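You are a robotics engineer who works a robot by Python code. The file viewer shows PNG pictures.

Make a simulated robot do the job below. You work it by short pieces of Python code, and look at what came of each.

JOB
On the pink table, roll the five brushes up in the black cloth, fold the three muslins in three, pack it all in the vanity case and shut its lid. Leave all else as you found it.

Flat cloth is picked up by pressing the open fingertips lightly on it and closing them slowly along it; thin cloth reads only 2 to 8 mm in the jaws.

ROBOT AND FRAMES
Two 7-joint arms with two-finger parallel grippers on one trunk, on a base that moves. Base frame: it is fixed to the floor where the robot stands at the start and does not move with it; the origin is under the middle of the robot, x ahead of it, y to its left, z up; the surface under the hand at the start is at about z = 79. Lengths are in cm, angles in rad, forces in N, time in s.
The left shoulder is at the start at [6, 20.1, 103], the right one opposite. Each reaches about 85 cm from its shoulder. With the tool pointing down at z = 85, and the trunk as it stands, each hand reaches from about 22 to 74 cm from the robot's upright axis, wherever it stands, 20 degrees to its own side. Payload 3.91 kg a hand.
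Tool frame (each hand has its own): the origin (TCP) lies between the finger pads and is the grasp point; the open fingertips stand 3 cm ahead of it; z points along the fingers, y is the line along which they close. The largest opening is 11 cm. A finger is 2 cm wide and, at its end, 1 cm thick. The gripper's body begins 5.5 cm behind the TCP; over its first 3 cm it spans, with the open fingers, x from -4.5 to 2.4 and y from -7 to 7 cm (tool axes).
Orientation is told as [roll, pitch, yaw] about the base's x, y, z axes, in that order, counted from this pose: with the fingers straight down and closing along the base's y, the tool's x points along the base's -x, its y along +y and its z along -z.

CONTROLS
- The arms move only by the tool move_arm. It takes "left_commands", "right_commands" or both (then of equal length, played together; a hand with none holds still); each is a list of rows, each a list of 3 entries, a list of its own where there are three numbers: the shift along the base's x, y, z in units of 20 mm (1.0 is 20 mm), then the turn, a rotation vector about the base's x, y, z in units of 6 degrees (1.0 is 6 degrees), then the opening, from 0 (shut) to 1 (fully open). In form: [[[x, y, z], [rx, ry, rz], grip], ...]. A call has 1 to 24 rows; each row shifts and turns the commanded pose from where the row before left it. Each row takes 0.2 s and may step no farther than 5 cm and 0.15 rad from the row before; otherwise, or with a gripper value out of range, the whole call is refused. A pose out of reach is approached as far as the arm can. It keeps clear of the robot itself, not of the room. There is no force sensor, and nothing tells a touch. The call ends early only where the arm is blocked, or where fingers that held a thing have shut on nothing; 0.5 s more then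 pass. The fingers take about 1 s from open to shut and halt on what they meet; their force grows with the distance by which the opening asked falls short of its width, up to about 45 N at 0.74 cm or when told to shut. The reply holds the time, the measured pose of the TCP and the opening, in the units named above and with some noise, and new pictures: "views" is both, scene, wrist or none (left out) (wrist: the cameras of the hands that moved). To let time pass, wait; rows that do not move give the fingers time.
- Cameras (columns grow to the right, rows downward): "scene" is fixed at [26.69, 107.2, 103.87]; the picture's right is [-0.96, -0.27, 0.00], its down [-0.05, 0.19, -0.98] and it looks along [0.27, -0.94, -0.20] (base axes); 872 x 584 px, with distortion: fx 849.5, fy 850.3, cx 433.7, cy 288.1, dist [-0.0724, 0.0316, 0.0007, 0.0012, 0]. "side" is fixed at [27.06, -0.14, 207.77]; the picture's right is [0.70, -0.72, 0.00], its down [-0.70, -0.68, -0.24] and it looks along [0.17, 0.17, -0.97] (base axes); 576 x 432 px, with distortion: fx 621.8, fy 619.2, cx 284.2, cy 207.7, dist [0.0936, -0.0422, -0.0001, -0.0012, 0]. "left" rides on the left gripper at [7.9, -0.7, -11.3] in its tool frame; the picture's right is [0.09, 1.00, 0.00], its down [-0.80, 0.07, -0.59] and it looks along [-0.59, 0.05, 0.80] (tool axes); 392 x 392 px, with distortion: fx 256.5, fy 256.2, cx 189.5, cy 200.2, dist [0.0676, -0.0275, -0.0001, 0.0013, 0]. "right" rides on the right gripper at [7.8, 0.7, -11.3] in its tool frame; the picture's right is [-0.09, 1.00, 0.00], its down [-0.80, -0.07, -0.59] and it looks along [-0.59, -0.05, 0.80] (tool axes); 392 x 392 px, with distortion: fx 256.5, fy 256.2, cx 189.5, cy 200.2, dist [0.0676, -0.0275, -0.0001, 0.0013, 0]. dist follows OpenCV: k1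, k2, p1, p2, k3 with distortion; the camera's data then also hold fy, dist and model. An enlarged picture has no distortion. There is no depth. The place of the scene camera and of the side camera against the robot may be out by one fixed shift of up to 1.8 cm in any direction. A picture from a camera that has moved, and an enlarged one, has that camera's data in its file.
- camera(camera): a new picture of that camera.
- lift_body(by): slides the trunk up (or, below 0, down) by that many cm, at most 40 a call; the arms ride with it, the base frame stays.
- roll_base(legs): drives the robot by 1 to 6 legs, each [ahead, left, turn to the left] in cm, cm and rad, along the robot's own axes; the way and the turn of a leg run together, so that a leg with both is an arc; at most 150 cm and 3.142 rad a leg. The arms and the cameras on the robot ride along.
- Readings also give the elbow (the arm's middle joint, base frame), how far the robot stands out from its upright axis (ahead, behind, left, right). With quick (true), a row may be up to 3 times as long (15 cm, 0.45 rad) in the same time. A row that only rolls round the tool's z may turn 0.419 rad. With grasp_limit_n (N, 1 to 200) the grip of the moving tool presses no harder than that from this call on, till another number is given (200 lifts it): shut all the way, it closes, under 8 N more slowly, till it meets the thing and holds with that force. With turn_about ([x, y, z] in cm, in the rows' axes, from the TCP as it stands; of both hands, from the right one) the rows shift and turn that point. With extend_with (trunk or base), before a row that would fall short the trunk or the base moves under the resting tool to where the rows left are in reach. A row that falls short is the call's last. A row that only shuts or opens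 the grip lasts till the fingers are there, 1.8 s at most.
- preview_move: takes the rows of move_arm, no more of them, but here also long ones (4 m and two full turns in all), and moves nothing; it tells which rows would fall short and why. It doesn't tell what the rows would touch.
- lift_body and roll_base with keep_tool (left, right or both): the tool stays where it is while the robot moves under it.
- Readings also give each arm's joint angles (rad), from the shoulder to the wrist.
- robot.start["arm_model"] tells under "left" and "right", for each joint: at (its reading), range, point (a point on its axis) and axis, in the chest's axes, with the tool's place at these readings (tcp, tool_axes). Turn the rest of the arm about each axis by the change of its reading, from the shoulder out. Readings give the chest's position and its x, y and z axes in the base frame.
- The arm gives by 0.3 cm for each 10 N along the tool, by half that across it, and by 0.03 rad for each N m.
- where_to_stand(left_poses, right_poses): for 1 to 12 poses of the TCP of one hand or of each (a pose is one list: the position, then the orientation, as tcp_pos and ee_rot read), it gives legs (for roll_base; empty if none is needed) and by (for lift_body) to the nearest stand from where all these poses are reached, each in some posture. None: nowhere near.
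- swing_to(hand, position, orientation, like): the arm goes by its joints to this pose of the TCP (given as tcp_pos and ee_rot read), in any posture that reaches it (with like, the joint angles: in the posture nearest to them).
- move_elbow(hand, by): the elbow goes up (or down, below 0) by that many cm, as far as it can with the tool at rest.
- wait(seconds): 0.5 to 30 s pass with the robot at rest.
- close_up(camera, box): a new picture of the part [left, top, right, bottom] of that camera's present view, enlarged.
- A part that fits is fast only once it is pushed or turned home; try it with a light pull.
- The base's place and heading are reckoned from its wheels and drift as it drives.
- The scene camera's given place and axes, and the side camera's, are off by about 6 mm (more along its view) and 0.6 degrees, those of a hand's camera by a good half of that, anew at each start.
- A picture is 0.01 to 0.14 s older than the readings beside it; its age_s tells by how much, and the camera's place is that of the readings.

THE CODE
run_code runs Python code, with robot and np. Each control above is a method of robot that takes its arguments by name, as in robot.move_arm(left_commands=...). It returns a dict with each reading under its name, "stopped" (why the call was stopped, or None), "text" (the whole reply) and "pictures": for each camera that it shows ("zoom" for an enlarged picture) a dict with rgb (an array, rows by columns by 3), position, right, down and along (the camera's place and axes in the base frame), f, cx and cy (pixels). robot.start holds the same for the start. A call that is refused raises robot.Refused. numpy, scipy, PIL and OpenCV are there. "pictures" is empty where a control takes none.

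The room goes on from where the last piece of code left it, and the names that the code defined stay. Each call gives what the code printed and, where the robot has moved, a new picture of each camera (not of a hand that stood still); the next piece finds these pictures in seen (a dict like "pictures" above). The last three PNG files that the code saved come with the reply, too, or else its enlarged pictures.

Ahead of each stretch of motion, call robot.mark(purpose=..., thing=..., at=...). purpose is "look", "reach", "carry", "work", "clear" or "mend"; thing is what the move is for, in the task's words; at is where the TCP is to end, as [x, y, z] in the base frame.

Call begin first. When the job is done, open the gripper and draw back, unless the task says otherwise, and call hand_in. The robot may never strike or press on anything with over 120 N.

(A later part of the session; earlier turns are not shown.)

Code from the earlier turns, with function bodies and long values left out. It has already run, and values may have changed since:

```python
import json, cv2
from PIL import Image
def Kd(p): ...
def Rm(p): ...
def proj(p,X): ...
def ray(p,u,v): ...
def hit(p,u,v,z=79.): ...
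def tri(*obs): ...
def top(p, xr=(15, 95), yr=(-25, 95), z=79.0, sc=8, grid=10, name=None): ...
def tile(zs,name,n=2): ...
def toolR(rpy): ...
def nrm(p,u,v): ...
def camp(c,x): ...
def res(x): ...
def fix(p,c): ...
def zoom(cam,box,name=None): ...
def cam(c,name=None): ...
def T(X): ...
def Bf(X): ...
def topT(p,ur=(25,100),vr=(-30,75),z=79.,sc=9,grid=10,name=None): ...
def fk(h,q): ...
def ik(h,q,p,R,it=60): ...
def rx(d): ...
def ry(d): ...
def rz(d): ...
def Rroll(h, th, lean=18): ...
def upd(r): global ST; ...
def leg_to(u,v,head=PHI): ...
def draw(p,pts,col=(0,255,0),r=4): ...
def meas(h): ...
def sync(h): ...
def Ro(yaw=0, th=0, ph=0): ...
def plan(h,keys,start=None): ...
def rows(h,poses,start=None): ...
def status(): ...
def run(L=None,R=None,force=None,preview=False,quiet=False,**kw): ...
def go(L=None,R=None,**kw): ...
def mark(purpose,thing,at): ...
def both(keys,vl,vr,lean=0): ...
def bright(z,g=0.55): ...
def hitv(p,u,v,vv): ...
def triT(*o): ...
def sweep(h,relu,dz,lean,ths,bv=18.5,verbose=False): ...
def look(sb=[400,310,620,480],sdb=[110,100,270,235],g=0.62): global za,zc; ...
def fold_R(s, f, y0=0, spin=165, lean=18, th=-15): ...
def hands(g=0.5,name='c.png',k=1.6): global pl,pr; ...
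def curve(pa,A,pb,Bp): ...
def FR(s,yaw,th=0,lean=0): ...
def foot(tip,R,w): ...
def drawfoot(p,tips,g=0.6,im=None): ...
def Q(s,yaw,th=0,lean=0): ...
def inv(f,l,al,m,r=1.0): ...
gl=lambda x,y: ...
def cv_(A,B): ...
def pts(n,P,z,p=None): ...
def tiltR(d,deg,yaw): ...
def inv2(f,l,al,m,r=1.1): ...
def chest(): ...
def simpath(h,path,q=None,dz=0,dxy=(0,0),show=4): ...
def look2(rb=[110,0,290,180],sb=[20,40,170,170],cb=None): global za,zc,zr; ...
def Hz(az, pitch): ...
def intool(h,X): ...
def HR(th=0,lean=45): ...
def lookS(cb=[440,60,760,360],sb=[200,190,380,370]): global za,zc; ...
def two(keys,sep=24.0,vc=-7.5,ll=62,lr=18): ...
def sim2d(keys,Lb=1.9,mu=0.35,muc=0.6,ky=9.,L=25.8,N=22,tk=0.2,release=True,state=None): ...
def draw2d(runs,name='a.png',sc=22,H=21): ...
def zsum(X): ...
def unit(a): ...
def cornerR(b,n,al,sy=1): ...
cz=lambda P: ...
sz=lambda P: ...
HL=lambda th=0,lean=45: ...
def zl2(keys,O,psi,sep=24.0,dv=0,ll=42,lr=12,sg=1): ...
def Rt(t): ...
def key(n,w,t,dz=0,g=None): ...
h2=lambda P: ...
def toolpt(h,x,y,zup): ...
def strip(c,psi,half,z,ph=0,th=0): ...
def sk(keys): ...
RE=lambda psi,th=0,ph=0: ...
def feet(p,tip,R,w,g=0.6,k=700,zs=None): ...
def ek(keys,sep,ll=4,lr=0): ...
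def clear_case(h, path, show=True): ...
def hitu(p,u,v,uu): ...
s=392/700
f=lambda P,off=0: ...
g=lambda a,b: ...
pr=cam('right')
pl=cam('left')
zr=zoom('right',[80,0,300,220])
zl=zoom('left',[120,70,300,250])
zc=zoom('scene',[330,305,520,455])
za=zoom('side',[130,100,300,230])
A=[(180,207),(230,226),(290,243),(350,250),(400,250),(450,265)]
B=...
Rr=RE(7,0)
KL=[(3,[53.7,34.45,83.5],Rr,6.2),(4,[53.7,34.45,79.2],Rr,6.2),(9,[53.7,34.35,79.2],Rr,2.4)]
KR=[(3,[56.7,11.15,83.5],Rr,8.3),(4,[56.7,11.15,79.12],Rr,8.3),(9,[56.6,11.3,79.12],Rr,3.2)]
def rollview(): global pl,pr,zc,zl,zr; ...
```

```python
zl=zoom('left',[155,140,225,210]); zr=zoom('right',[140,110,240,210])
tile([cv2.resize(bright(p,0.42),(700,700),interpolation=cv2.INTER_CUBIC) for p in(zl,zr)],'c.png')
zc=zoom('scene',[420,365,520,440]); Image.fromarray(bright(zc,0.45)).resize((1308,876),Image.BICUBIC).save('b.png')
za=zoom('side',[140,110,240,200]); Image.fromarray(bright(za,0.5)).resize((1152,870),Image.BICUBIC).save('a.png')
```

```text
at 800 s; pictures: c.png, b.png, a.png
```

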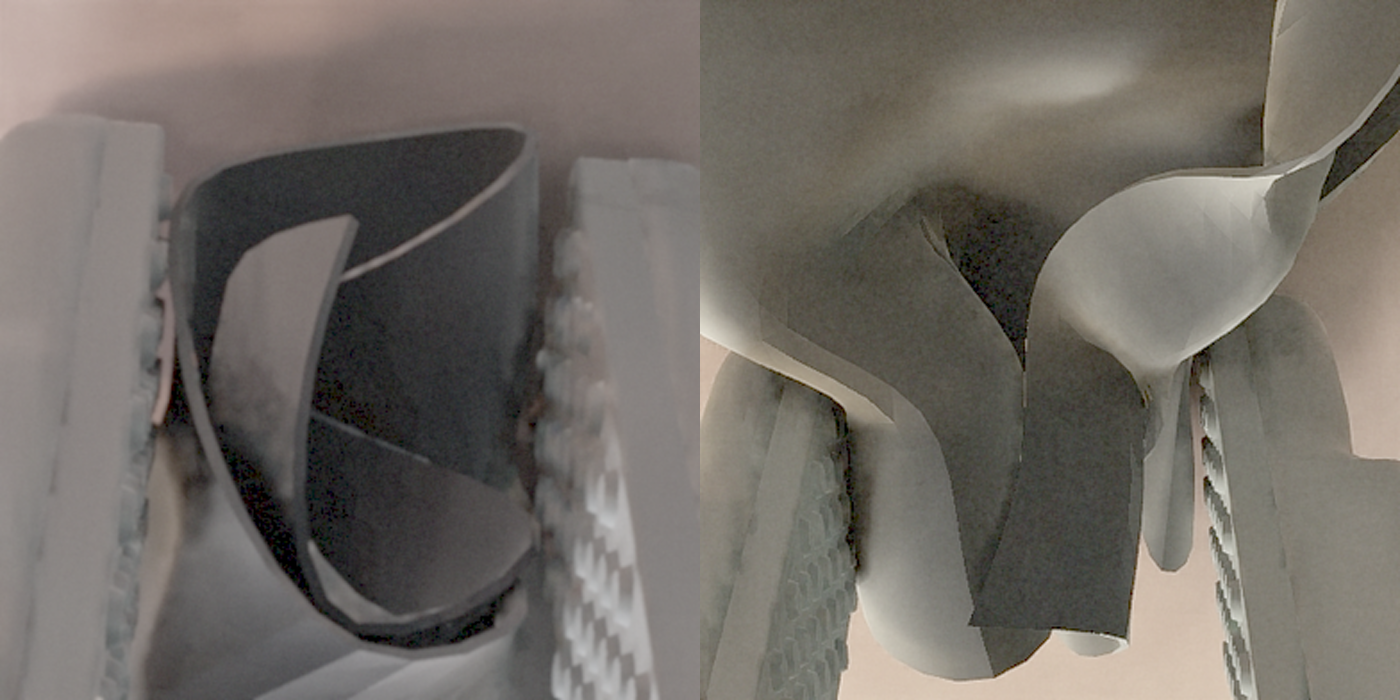

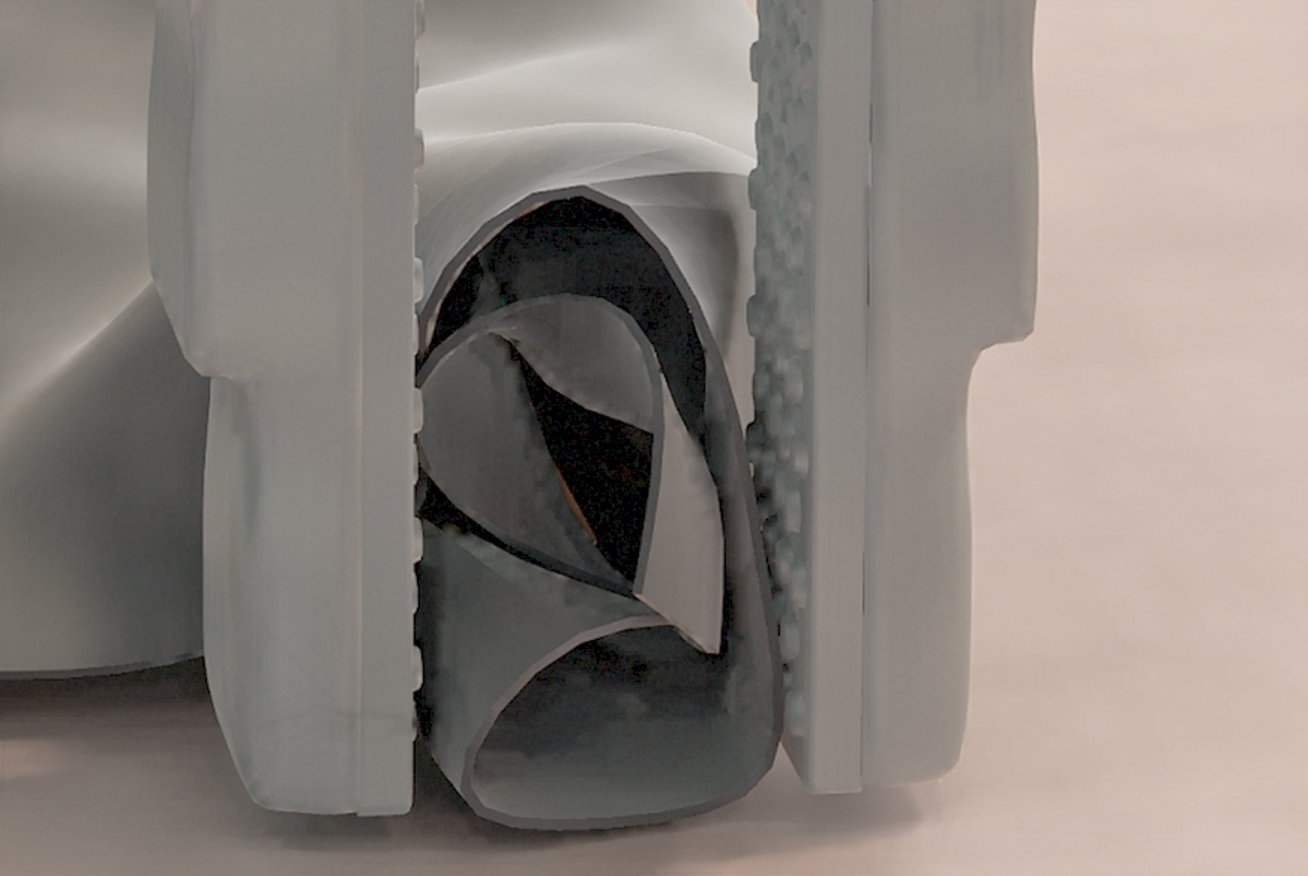

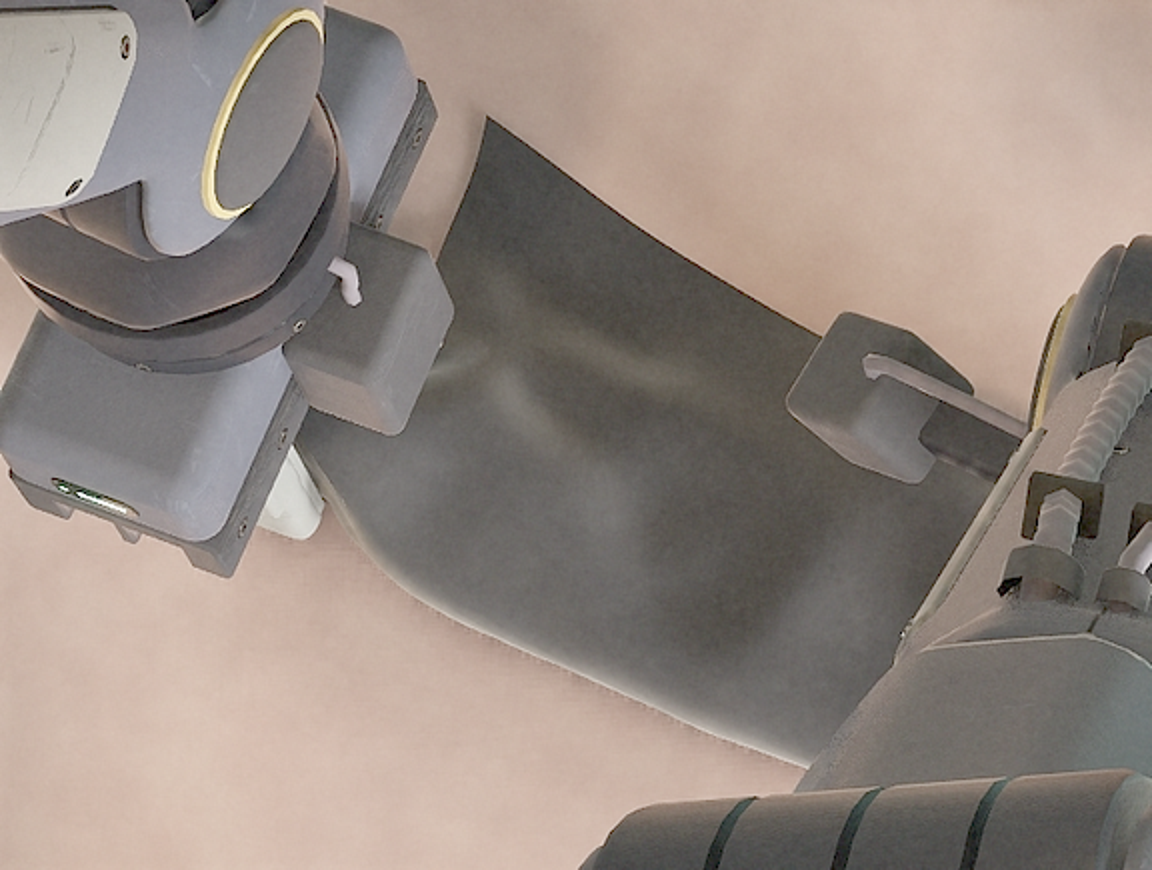

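```python
KL=[(8,[53.7,34.1,79.2],Rr,0.7),(2,None,None,0)]
KR=[(8,[56.55,11.6,79.12],Rr,0.8),(2,None,None,0)]
mark('reach','brush roll',KL[0][1])
go(KL,KR)
rollview()
za=zoom('side',[140,110,240,200]); Image.fromarray(bright(za,0.5)).resize((1152,870),Image.BICUBIC).save('a.png')
```

```text
left tip [53.67 34.13 79.26] err [-0.03  0.03  0.06] rot err 0.2 w 0.33 q [-0.36  0.66 -0.55  2.07 -0.06  0.45 -1.48] elb [ 40.  34. 130.]
right tip [56.58 11.46 79.24] err [ 0.03 -0.14  0.12] rot err 0.4 w 0.37 q [-0.9   1.02 -0.57  1.76  0.29  0.64  1.74] elb [ 38.   6. 127.]
at 806 s; pictures: scene, right, left, side, c.png, b.png, a.png
```

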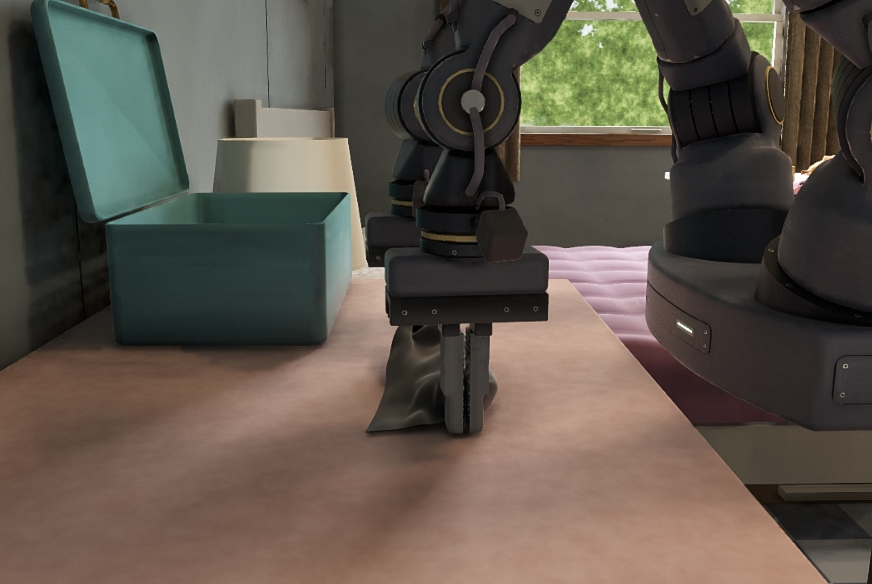

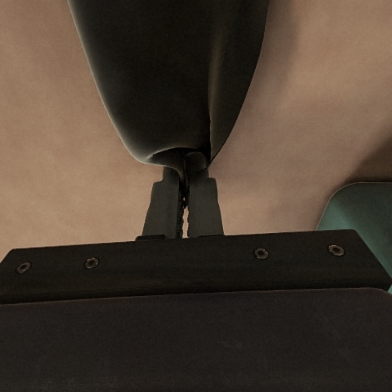

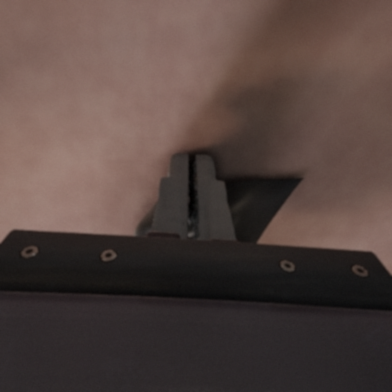

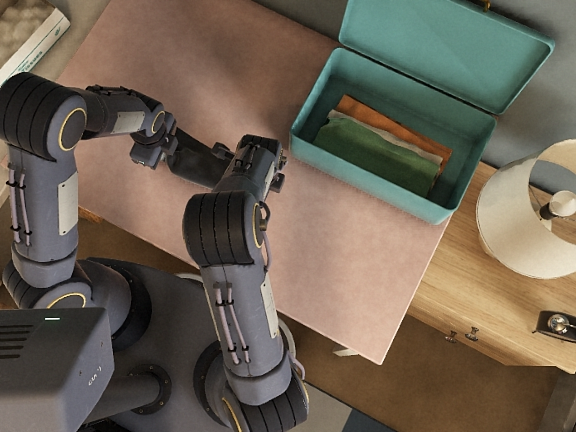

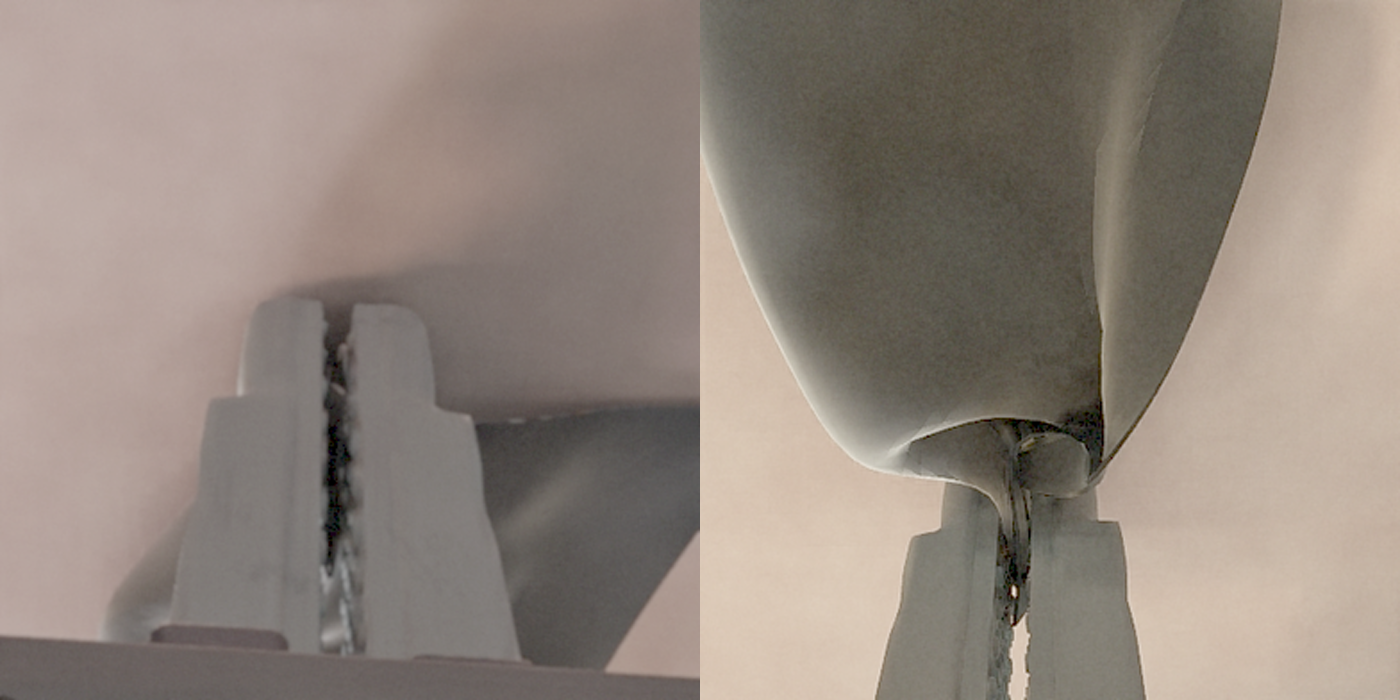

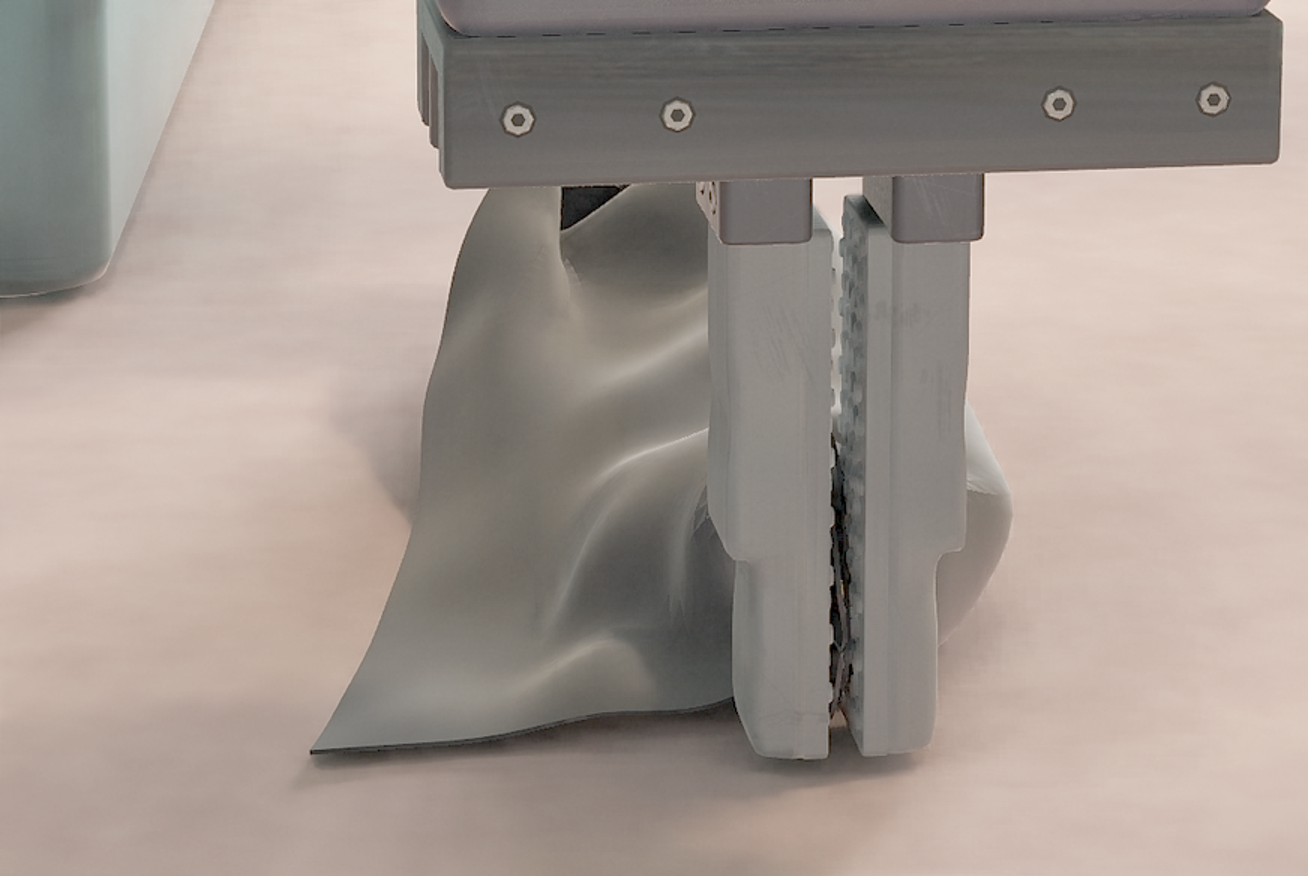

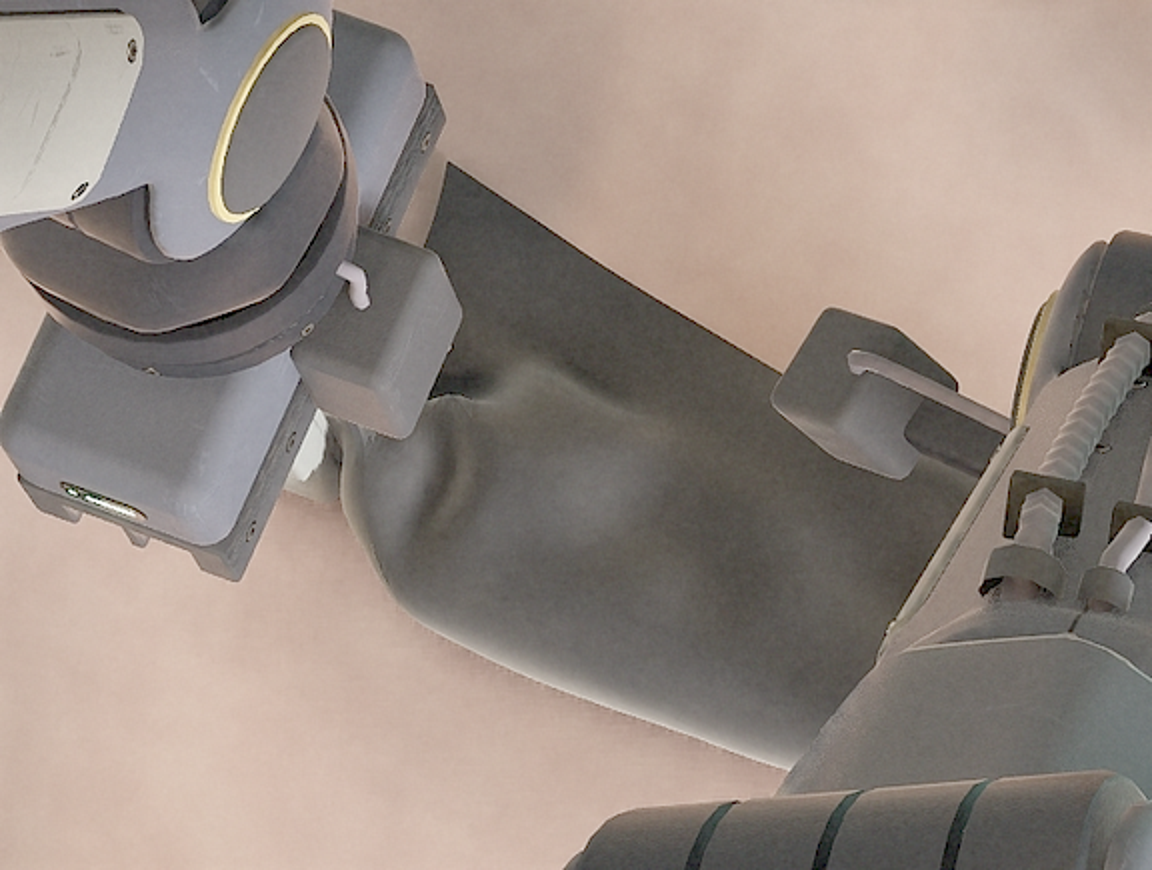

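```python
K=ek([(6,55.15,22.85,82.5,0,dict(psi=7))],22.4,ll=0)
mark('carry','brush roll',K[0][-1][1])
go(*K)
rollview()
zc=zoom('scene',[330,290,530,455]); Image.fromarray(bright(zc,0.45)).resize((1308,876),Image.BICUBIC).save('b.png')
za=zoom('side',[140,110,240,200]); Image.fromarray(bright(za,0.5)).resize((1152,870),Image.BICUBIC).save('a.png')
```

```text
left tip [53.74 33.97 82.53] err [-0.04  0.    0.03] rot err 0.2 w 0.33 q [-0.45  0.58 -0.61  2.07 -0.06  0.55 -1.48] elb [ 37.  33. 132.]
right tip [56.52 11.55 82.54] err [ 0.   -0.19  0.04] rot err 0.5 w 0.37 q [-0.95  0.95 -0.61  1.76  0.27  0.73  1.76] elb [ 36.   5. 129.]
at 808 s; pictures: scene, right, left, side, c.png, b.png, a.png
```

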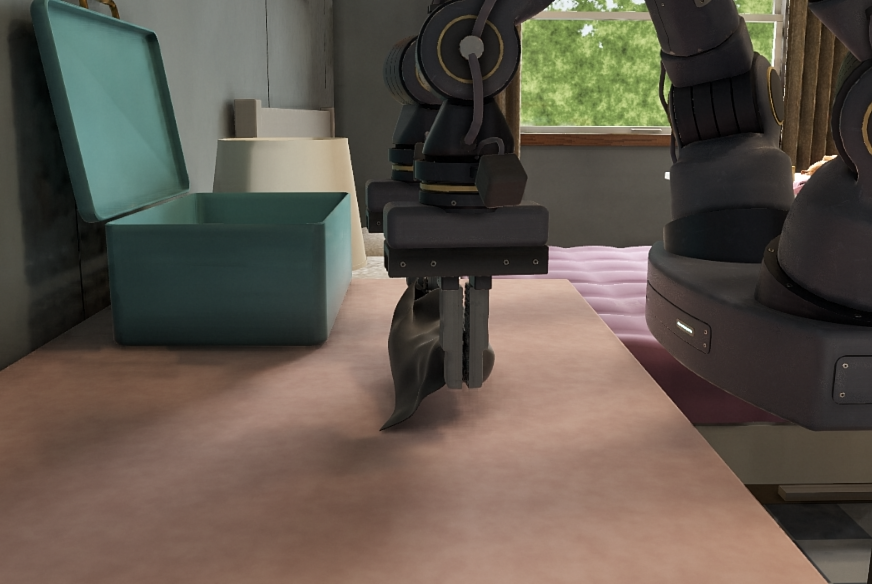

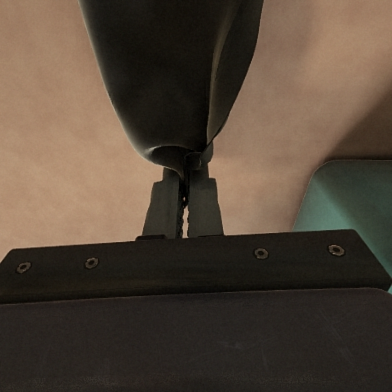

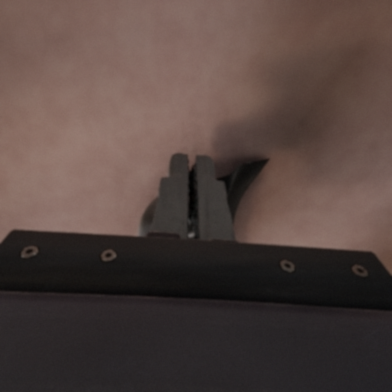

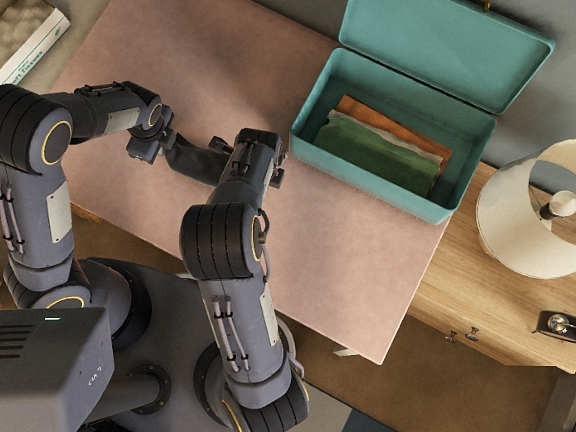

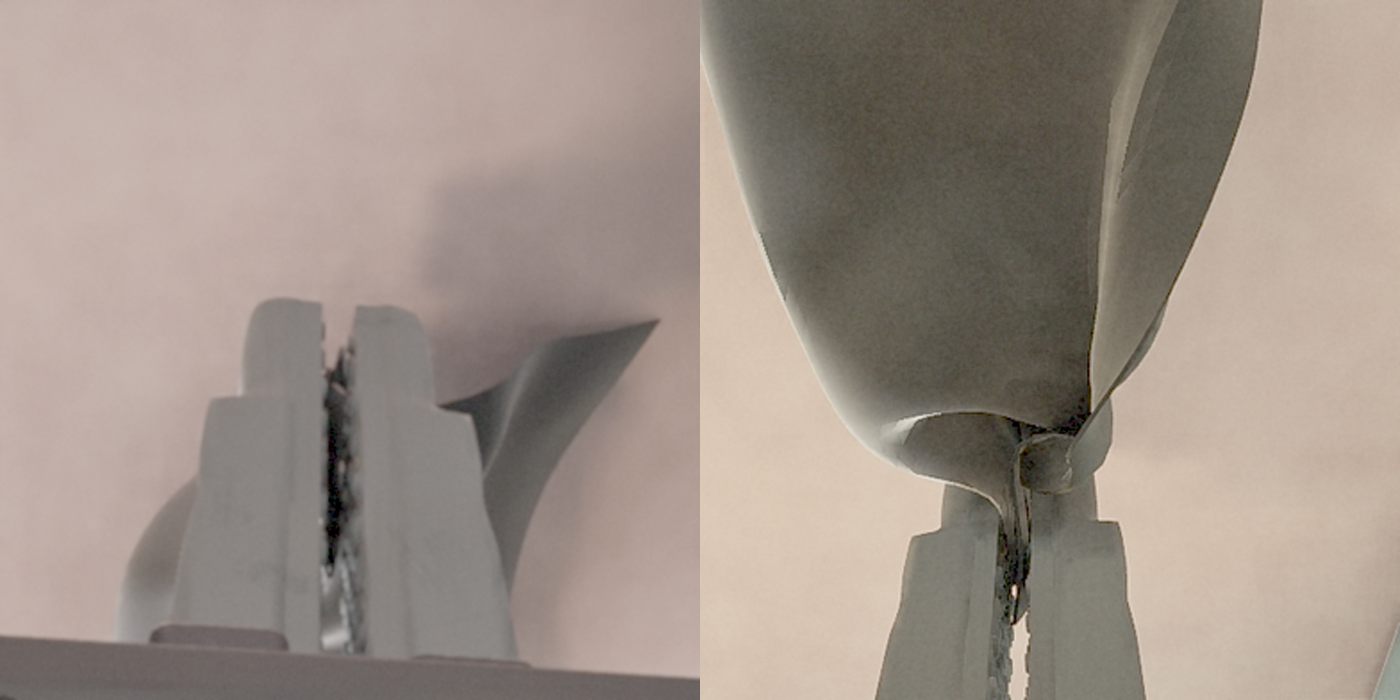

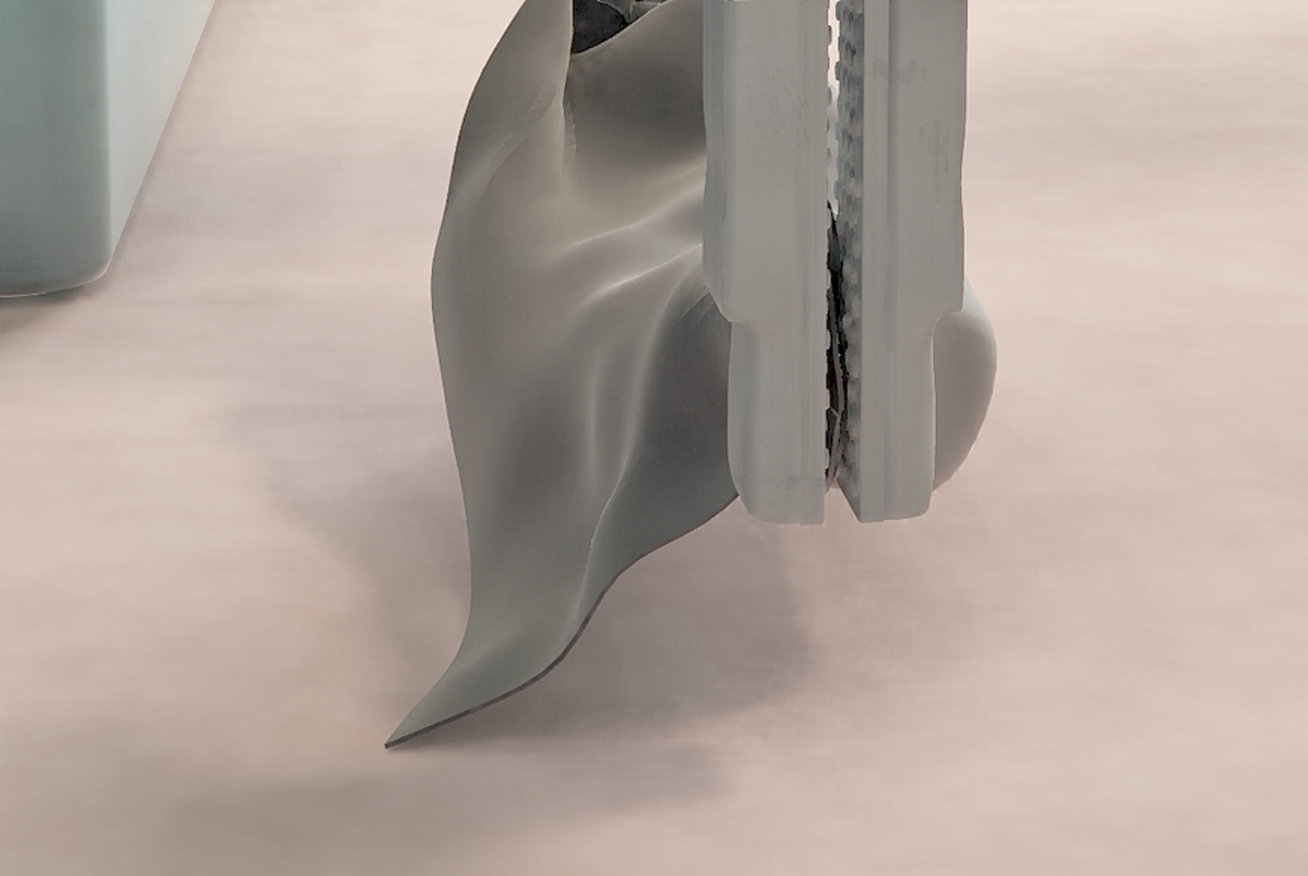

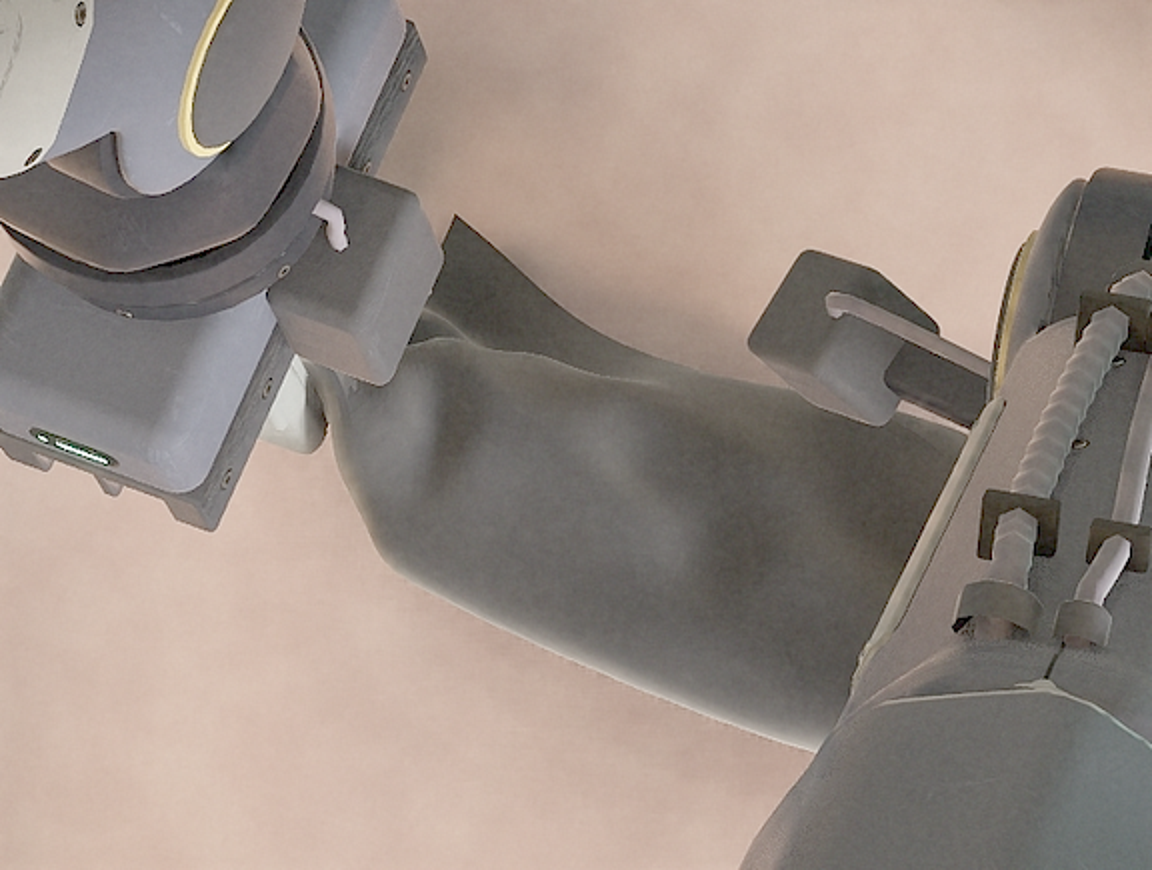

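```python
K=ek([(10,57.5,20.0,98.5,-3,dict(psi=4))],22.3,ll=0)
mark('carry','brush roll',K[0][-1][1])
go(*K)
rollview()
zc=zoom('scene',[300,40,560,260]); Image.fromarray(bright(zc,0.45)).resize((1308,876),Image.BICUBIC).save('b.png')
```

```text
left tip [56.73 31.17 98.58] err [0.   0.05 0.08] rot err 0.2 w 0.33 q [-0.74  0.3  -0.67  1.83 -0.19  1.06 -1.32] elb [ 28.  36. 136.]
right tip [58.32  8.65 98.53] err [ 0.04 -0.23  0.03] rot err 0.2 w 0.37 q [-1.09  0.66 -0.78  1.63  0.12  1.1   1.84] elb [ 30.  -1. 134.]
at 811 s; pictures: scene, right, left, side, c.png, b.png
```

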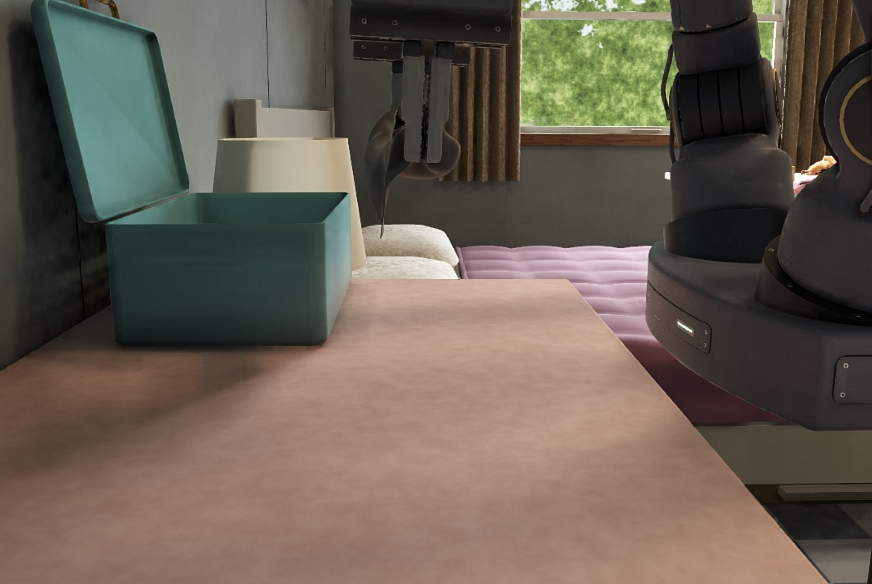

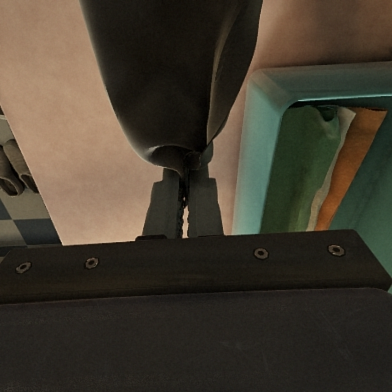

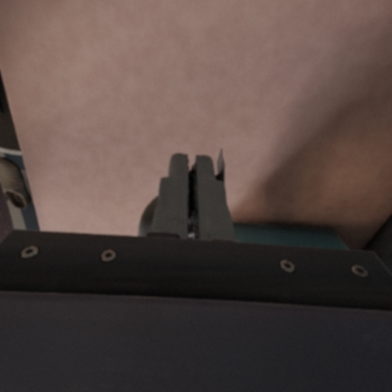

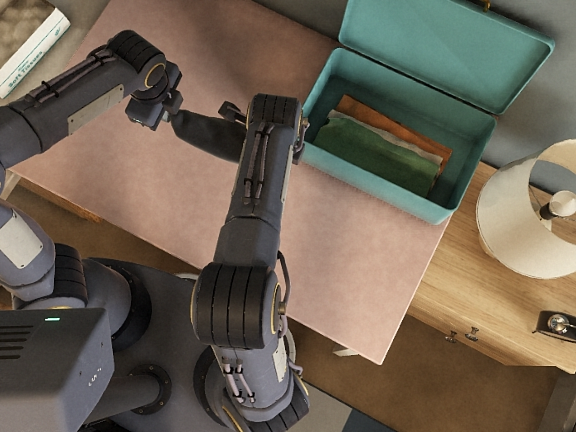

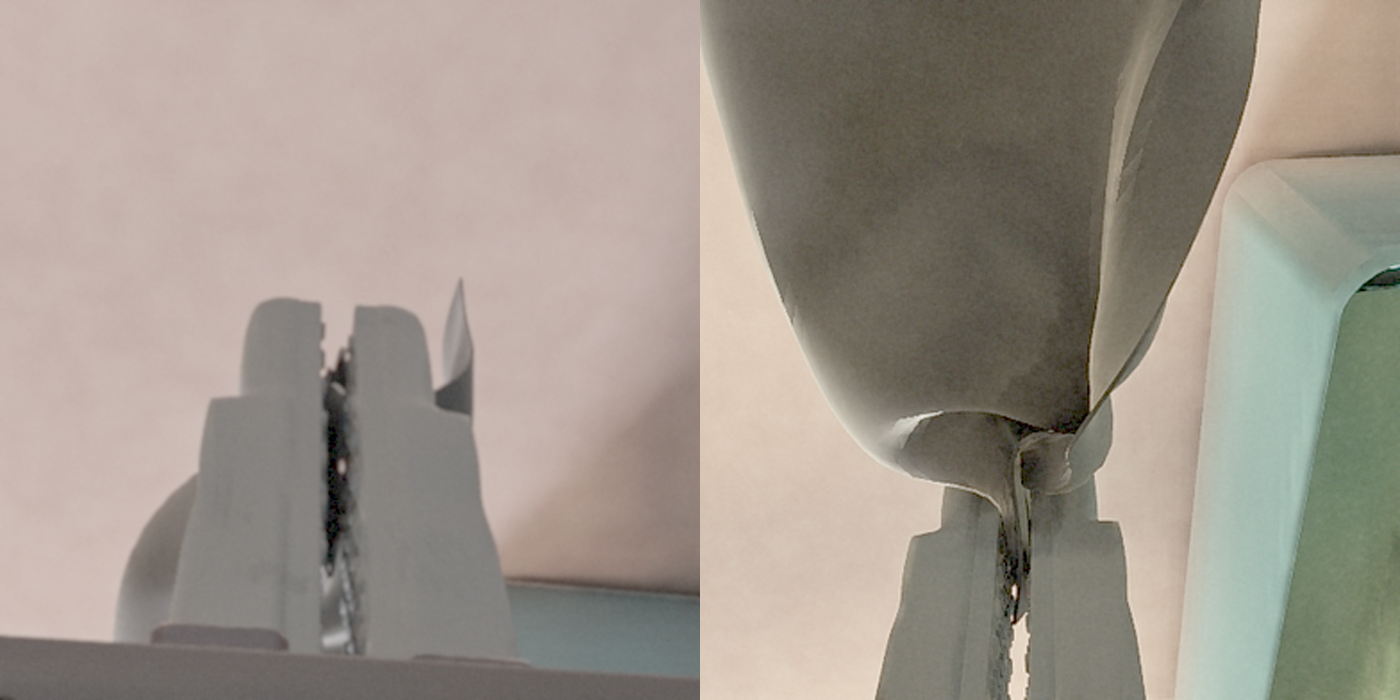

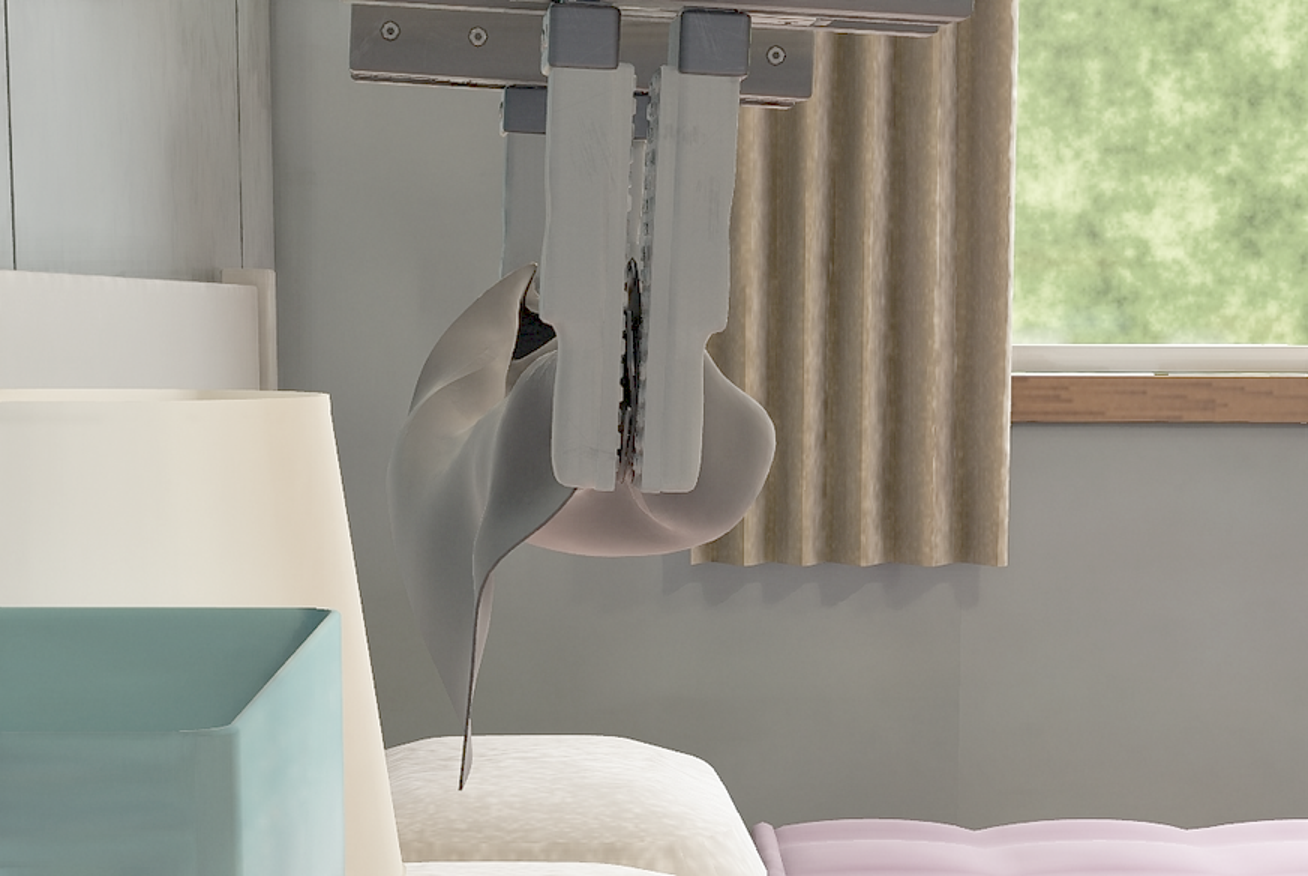

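```python
K=ek([(4,63,12,100.0,-6,dict(psi=2)),(8,76.0,-5.8,99.5,-10),(5,77.6,-6.3,90.5,-10),(3,77.8,-6.3,87.2,-10)],22.3,ll=0)
Kb=ek([(3,78.6,-6.3,85.7,-10),(4,81.2,-6.3,83.9,-14),(5,83.6,-6.3,81.5,-17),(2,83.7,-6.3,80.8,-17)],22.3,ll=0)
Kc=ek([(6,83.7,-6.3,80.8,-17,dict(g=3.6)),(3,82.7,-6.3,85.0,-17,dict(g=3.8,sep=23)),(4,79.5,-6.3,95.5,-15,dict(g=3.8,sep=23))],22.3,ll=0)
for h,i in(('left',0),('right',1)):
    P=plan(h,K[i]+Kb[i]+Kc[i]); simpath(h,P,show=7); c=clear_case(h,P)
go(K[0]+Kb[0]+Kc[0],K[1]+Kb[1]+Kc[1],preview=True)
```

```text
6 [ 68.  15. 100.] q [-0.78  0.69 -0.54  1.35 -0.04  1.15 -1.21] e 0.000 elb [ 37.  25. 132.] wr [ 65.  15. 123.]
13 [77.  5. 97.] q [-0.7   1.08 -0.47  0.81  0.03  1.28 -1.14] e 0.001 elb [ 44.  17. 124.] wr [ 73.   5. 120.]
20 [78.  5. 87.] q [-0.65  1.21 -0.45  0.88  0.05  1.07 -1.14] e 0.000 elb [ 47.  16. 120.] wr [ 74.   5. 110.]
27 [82.  5. 83.] q [-0.6   1.32 -0.47  0.77  0.04  0.99 -1.14] e 0.000 elb [ 49.  16. 117.] wr [ 76.   5. 106.]
34 [84.  5. 81.] q [-0.56  1.4  -0.47  0.7   0.03  0.94 -1.14] e 0.000 elb [ 50.  15. 114.] wr [ 77.   5. 103.]
41 [83.  5. 83.] q [-0.59  1.34 -0.48  0.75  0.03  0.96 -1.14] e 0.000 elb [ 49.  16. 116.] wr [ 76.   5. 106.]
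46 [80.  5. 96.] q [-0.69  1.12 -0.49  0.81  0.02  1.17 -1.14] e 0.000 elb [ 45.  17. 123.] wr [ 73.   5. 118.]
left clearance front/back/left/right/lid [ 4.4  1.1  1.1 24.2  2.1] rows [21 33 33 29 32]
6 [ 69.  -7. 100.] q [-0.76  0.62 -0.83  1.44  0.09  1.13  1.54] e 0.000 elb [ 36.  -7. 133.] wr [ 66.  -7. 123.]
13 [ 77. -17.  97.] q [-0.38  0.77 -0.77  1.13  0.2   1.14  1.32] e 0.000 elb [ 43. -10. 128.] wr [ 73. -17. 120.]
20 [ 78. -17.  87.] q [-0.29  0.91 -0.71  1.2   0.27  0.92  1.27] e 0.000 elb [ 47. -10. 124.] wr [ 74. -17. 110.]
27 [ 82. -17.  83.] q [-0.22  1.01 -0.66  1.12  0.31  0.82  1.26] e 0.000 elb [ 49. -10. 121.] wr [ 76. -17. 106.]
34 [ 84. -17.  81.] q [-0.18  1.08 -0.64  1.07  0.33  0.75  1.25] e 0.000 elb [ 51. -11. 119.] wr [ 77. -17. 103.]
41 [ 83. -18.  83.] q [-0.2   1.03 -0.65  1.09  0.32  0.78  1.25] e 0.000 elb [ 50. -11. 121.] wr [ 76. -18. 106.]
46 [ 80. -18.  96.] q [-0.34  0.8  -0.74  1.13  0.24  1.03  1.3 ] e 0.000 elb [ 44. -11. 127.] wr [ 73. -18. 118.]
right clearance front/back/left/right/lid [ 4.4  1.1 10.1  1.7  2.1] rows [21 33  0 41 32]
left rows 47 max step 3.53 0.017
right rows 47 max step 3.46 0.017
every row is in reach
at 811 s; pictures: scene, side
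```

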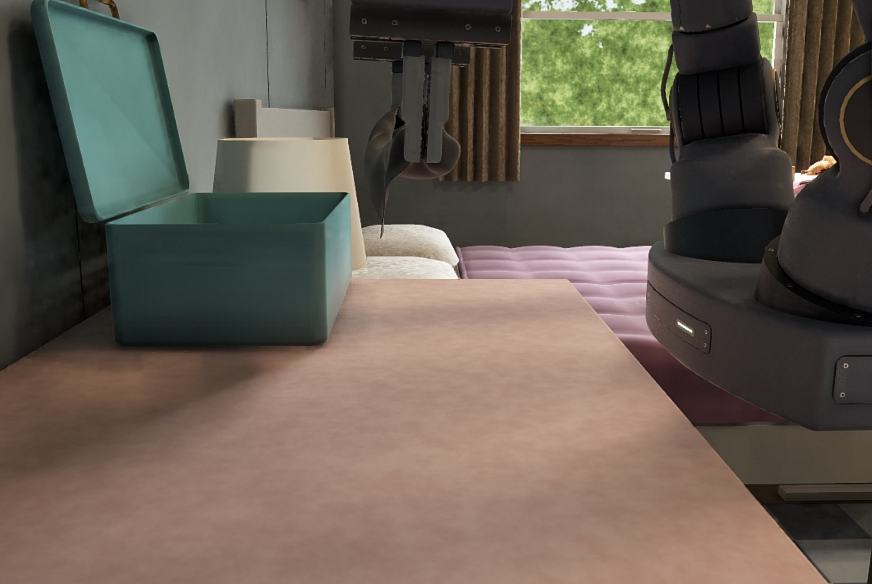

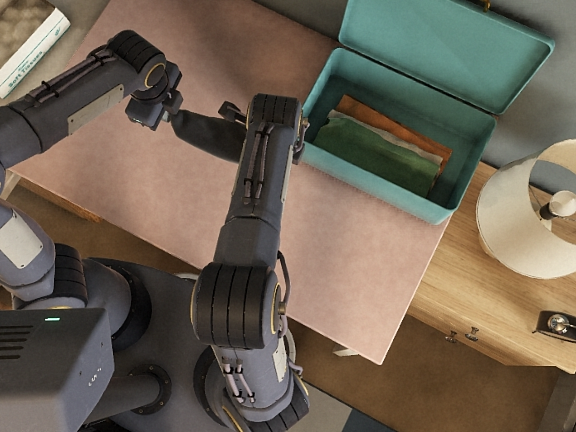

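```python
mark('carry','brush roll',K[0][-1][1])
go(*K)
za=zoom('side',[290,50,480,200]); Image.fromarray(bright(za,0.5)).resize((1152,870),Image.BICUBIC).save('a.png')
zr=zoom('right',[70,0,320,250]); zl=zoom('left',[80,30,300,250])
tile([cv2.resize(bright(p,0.42),(700,700),interpolation=cv2.INTER_CUBIC) for p in(zl,zr)],'c.png')
```

```text
left tip [77.71  4.96 87.24] err [-0.09  0.11  0.04] rot err 0.3 w 0.33 q [-0.65  1.25 -0.46  0.83  0.04  1.09 -1.13] elb [ 46.  17. 120.]
right tip [ 77.86 -17.62  87.35] err [ 0.06 -0.17  0.15] rot err 0.5 w 0.37 q [-0.25  0.93 -0.71  1.17  0.29  0.93  1.25] elb [ 47.  -9. 124.]
at 816 s; pictures: scene, right, left, side, a.png, c.png
```

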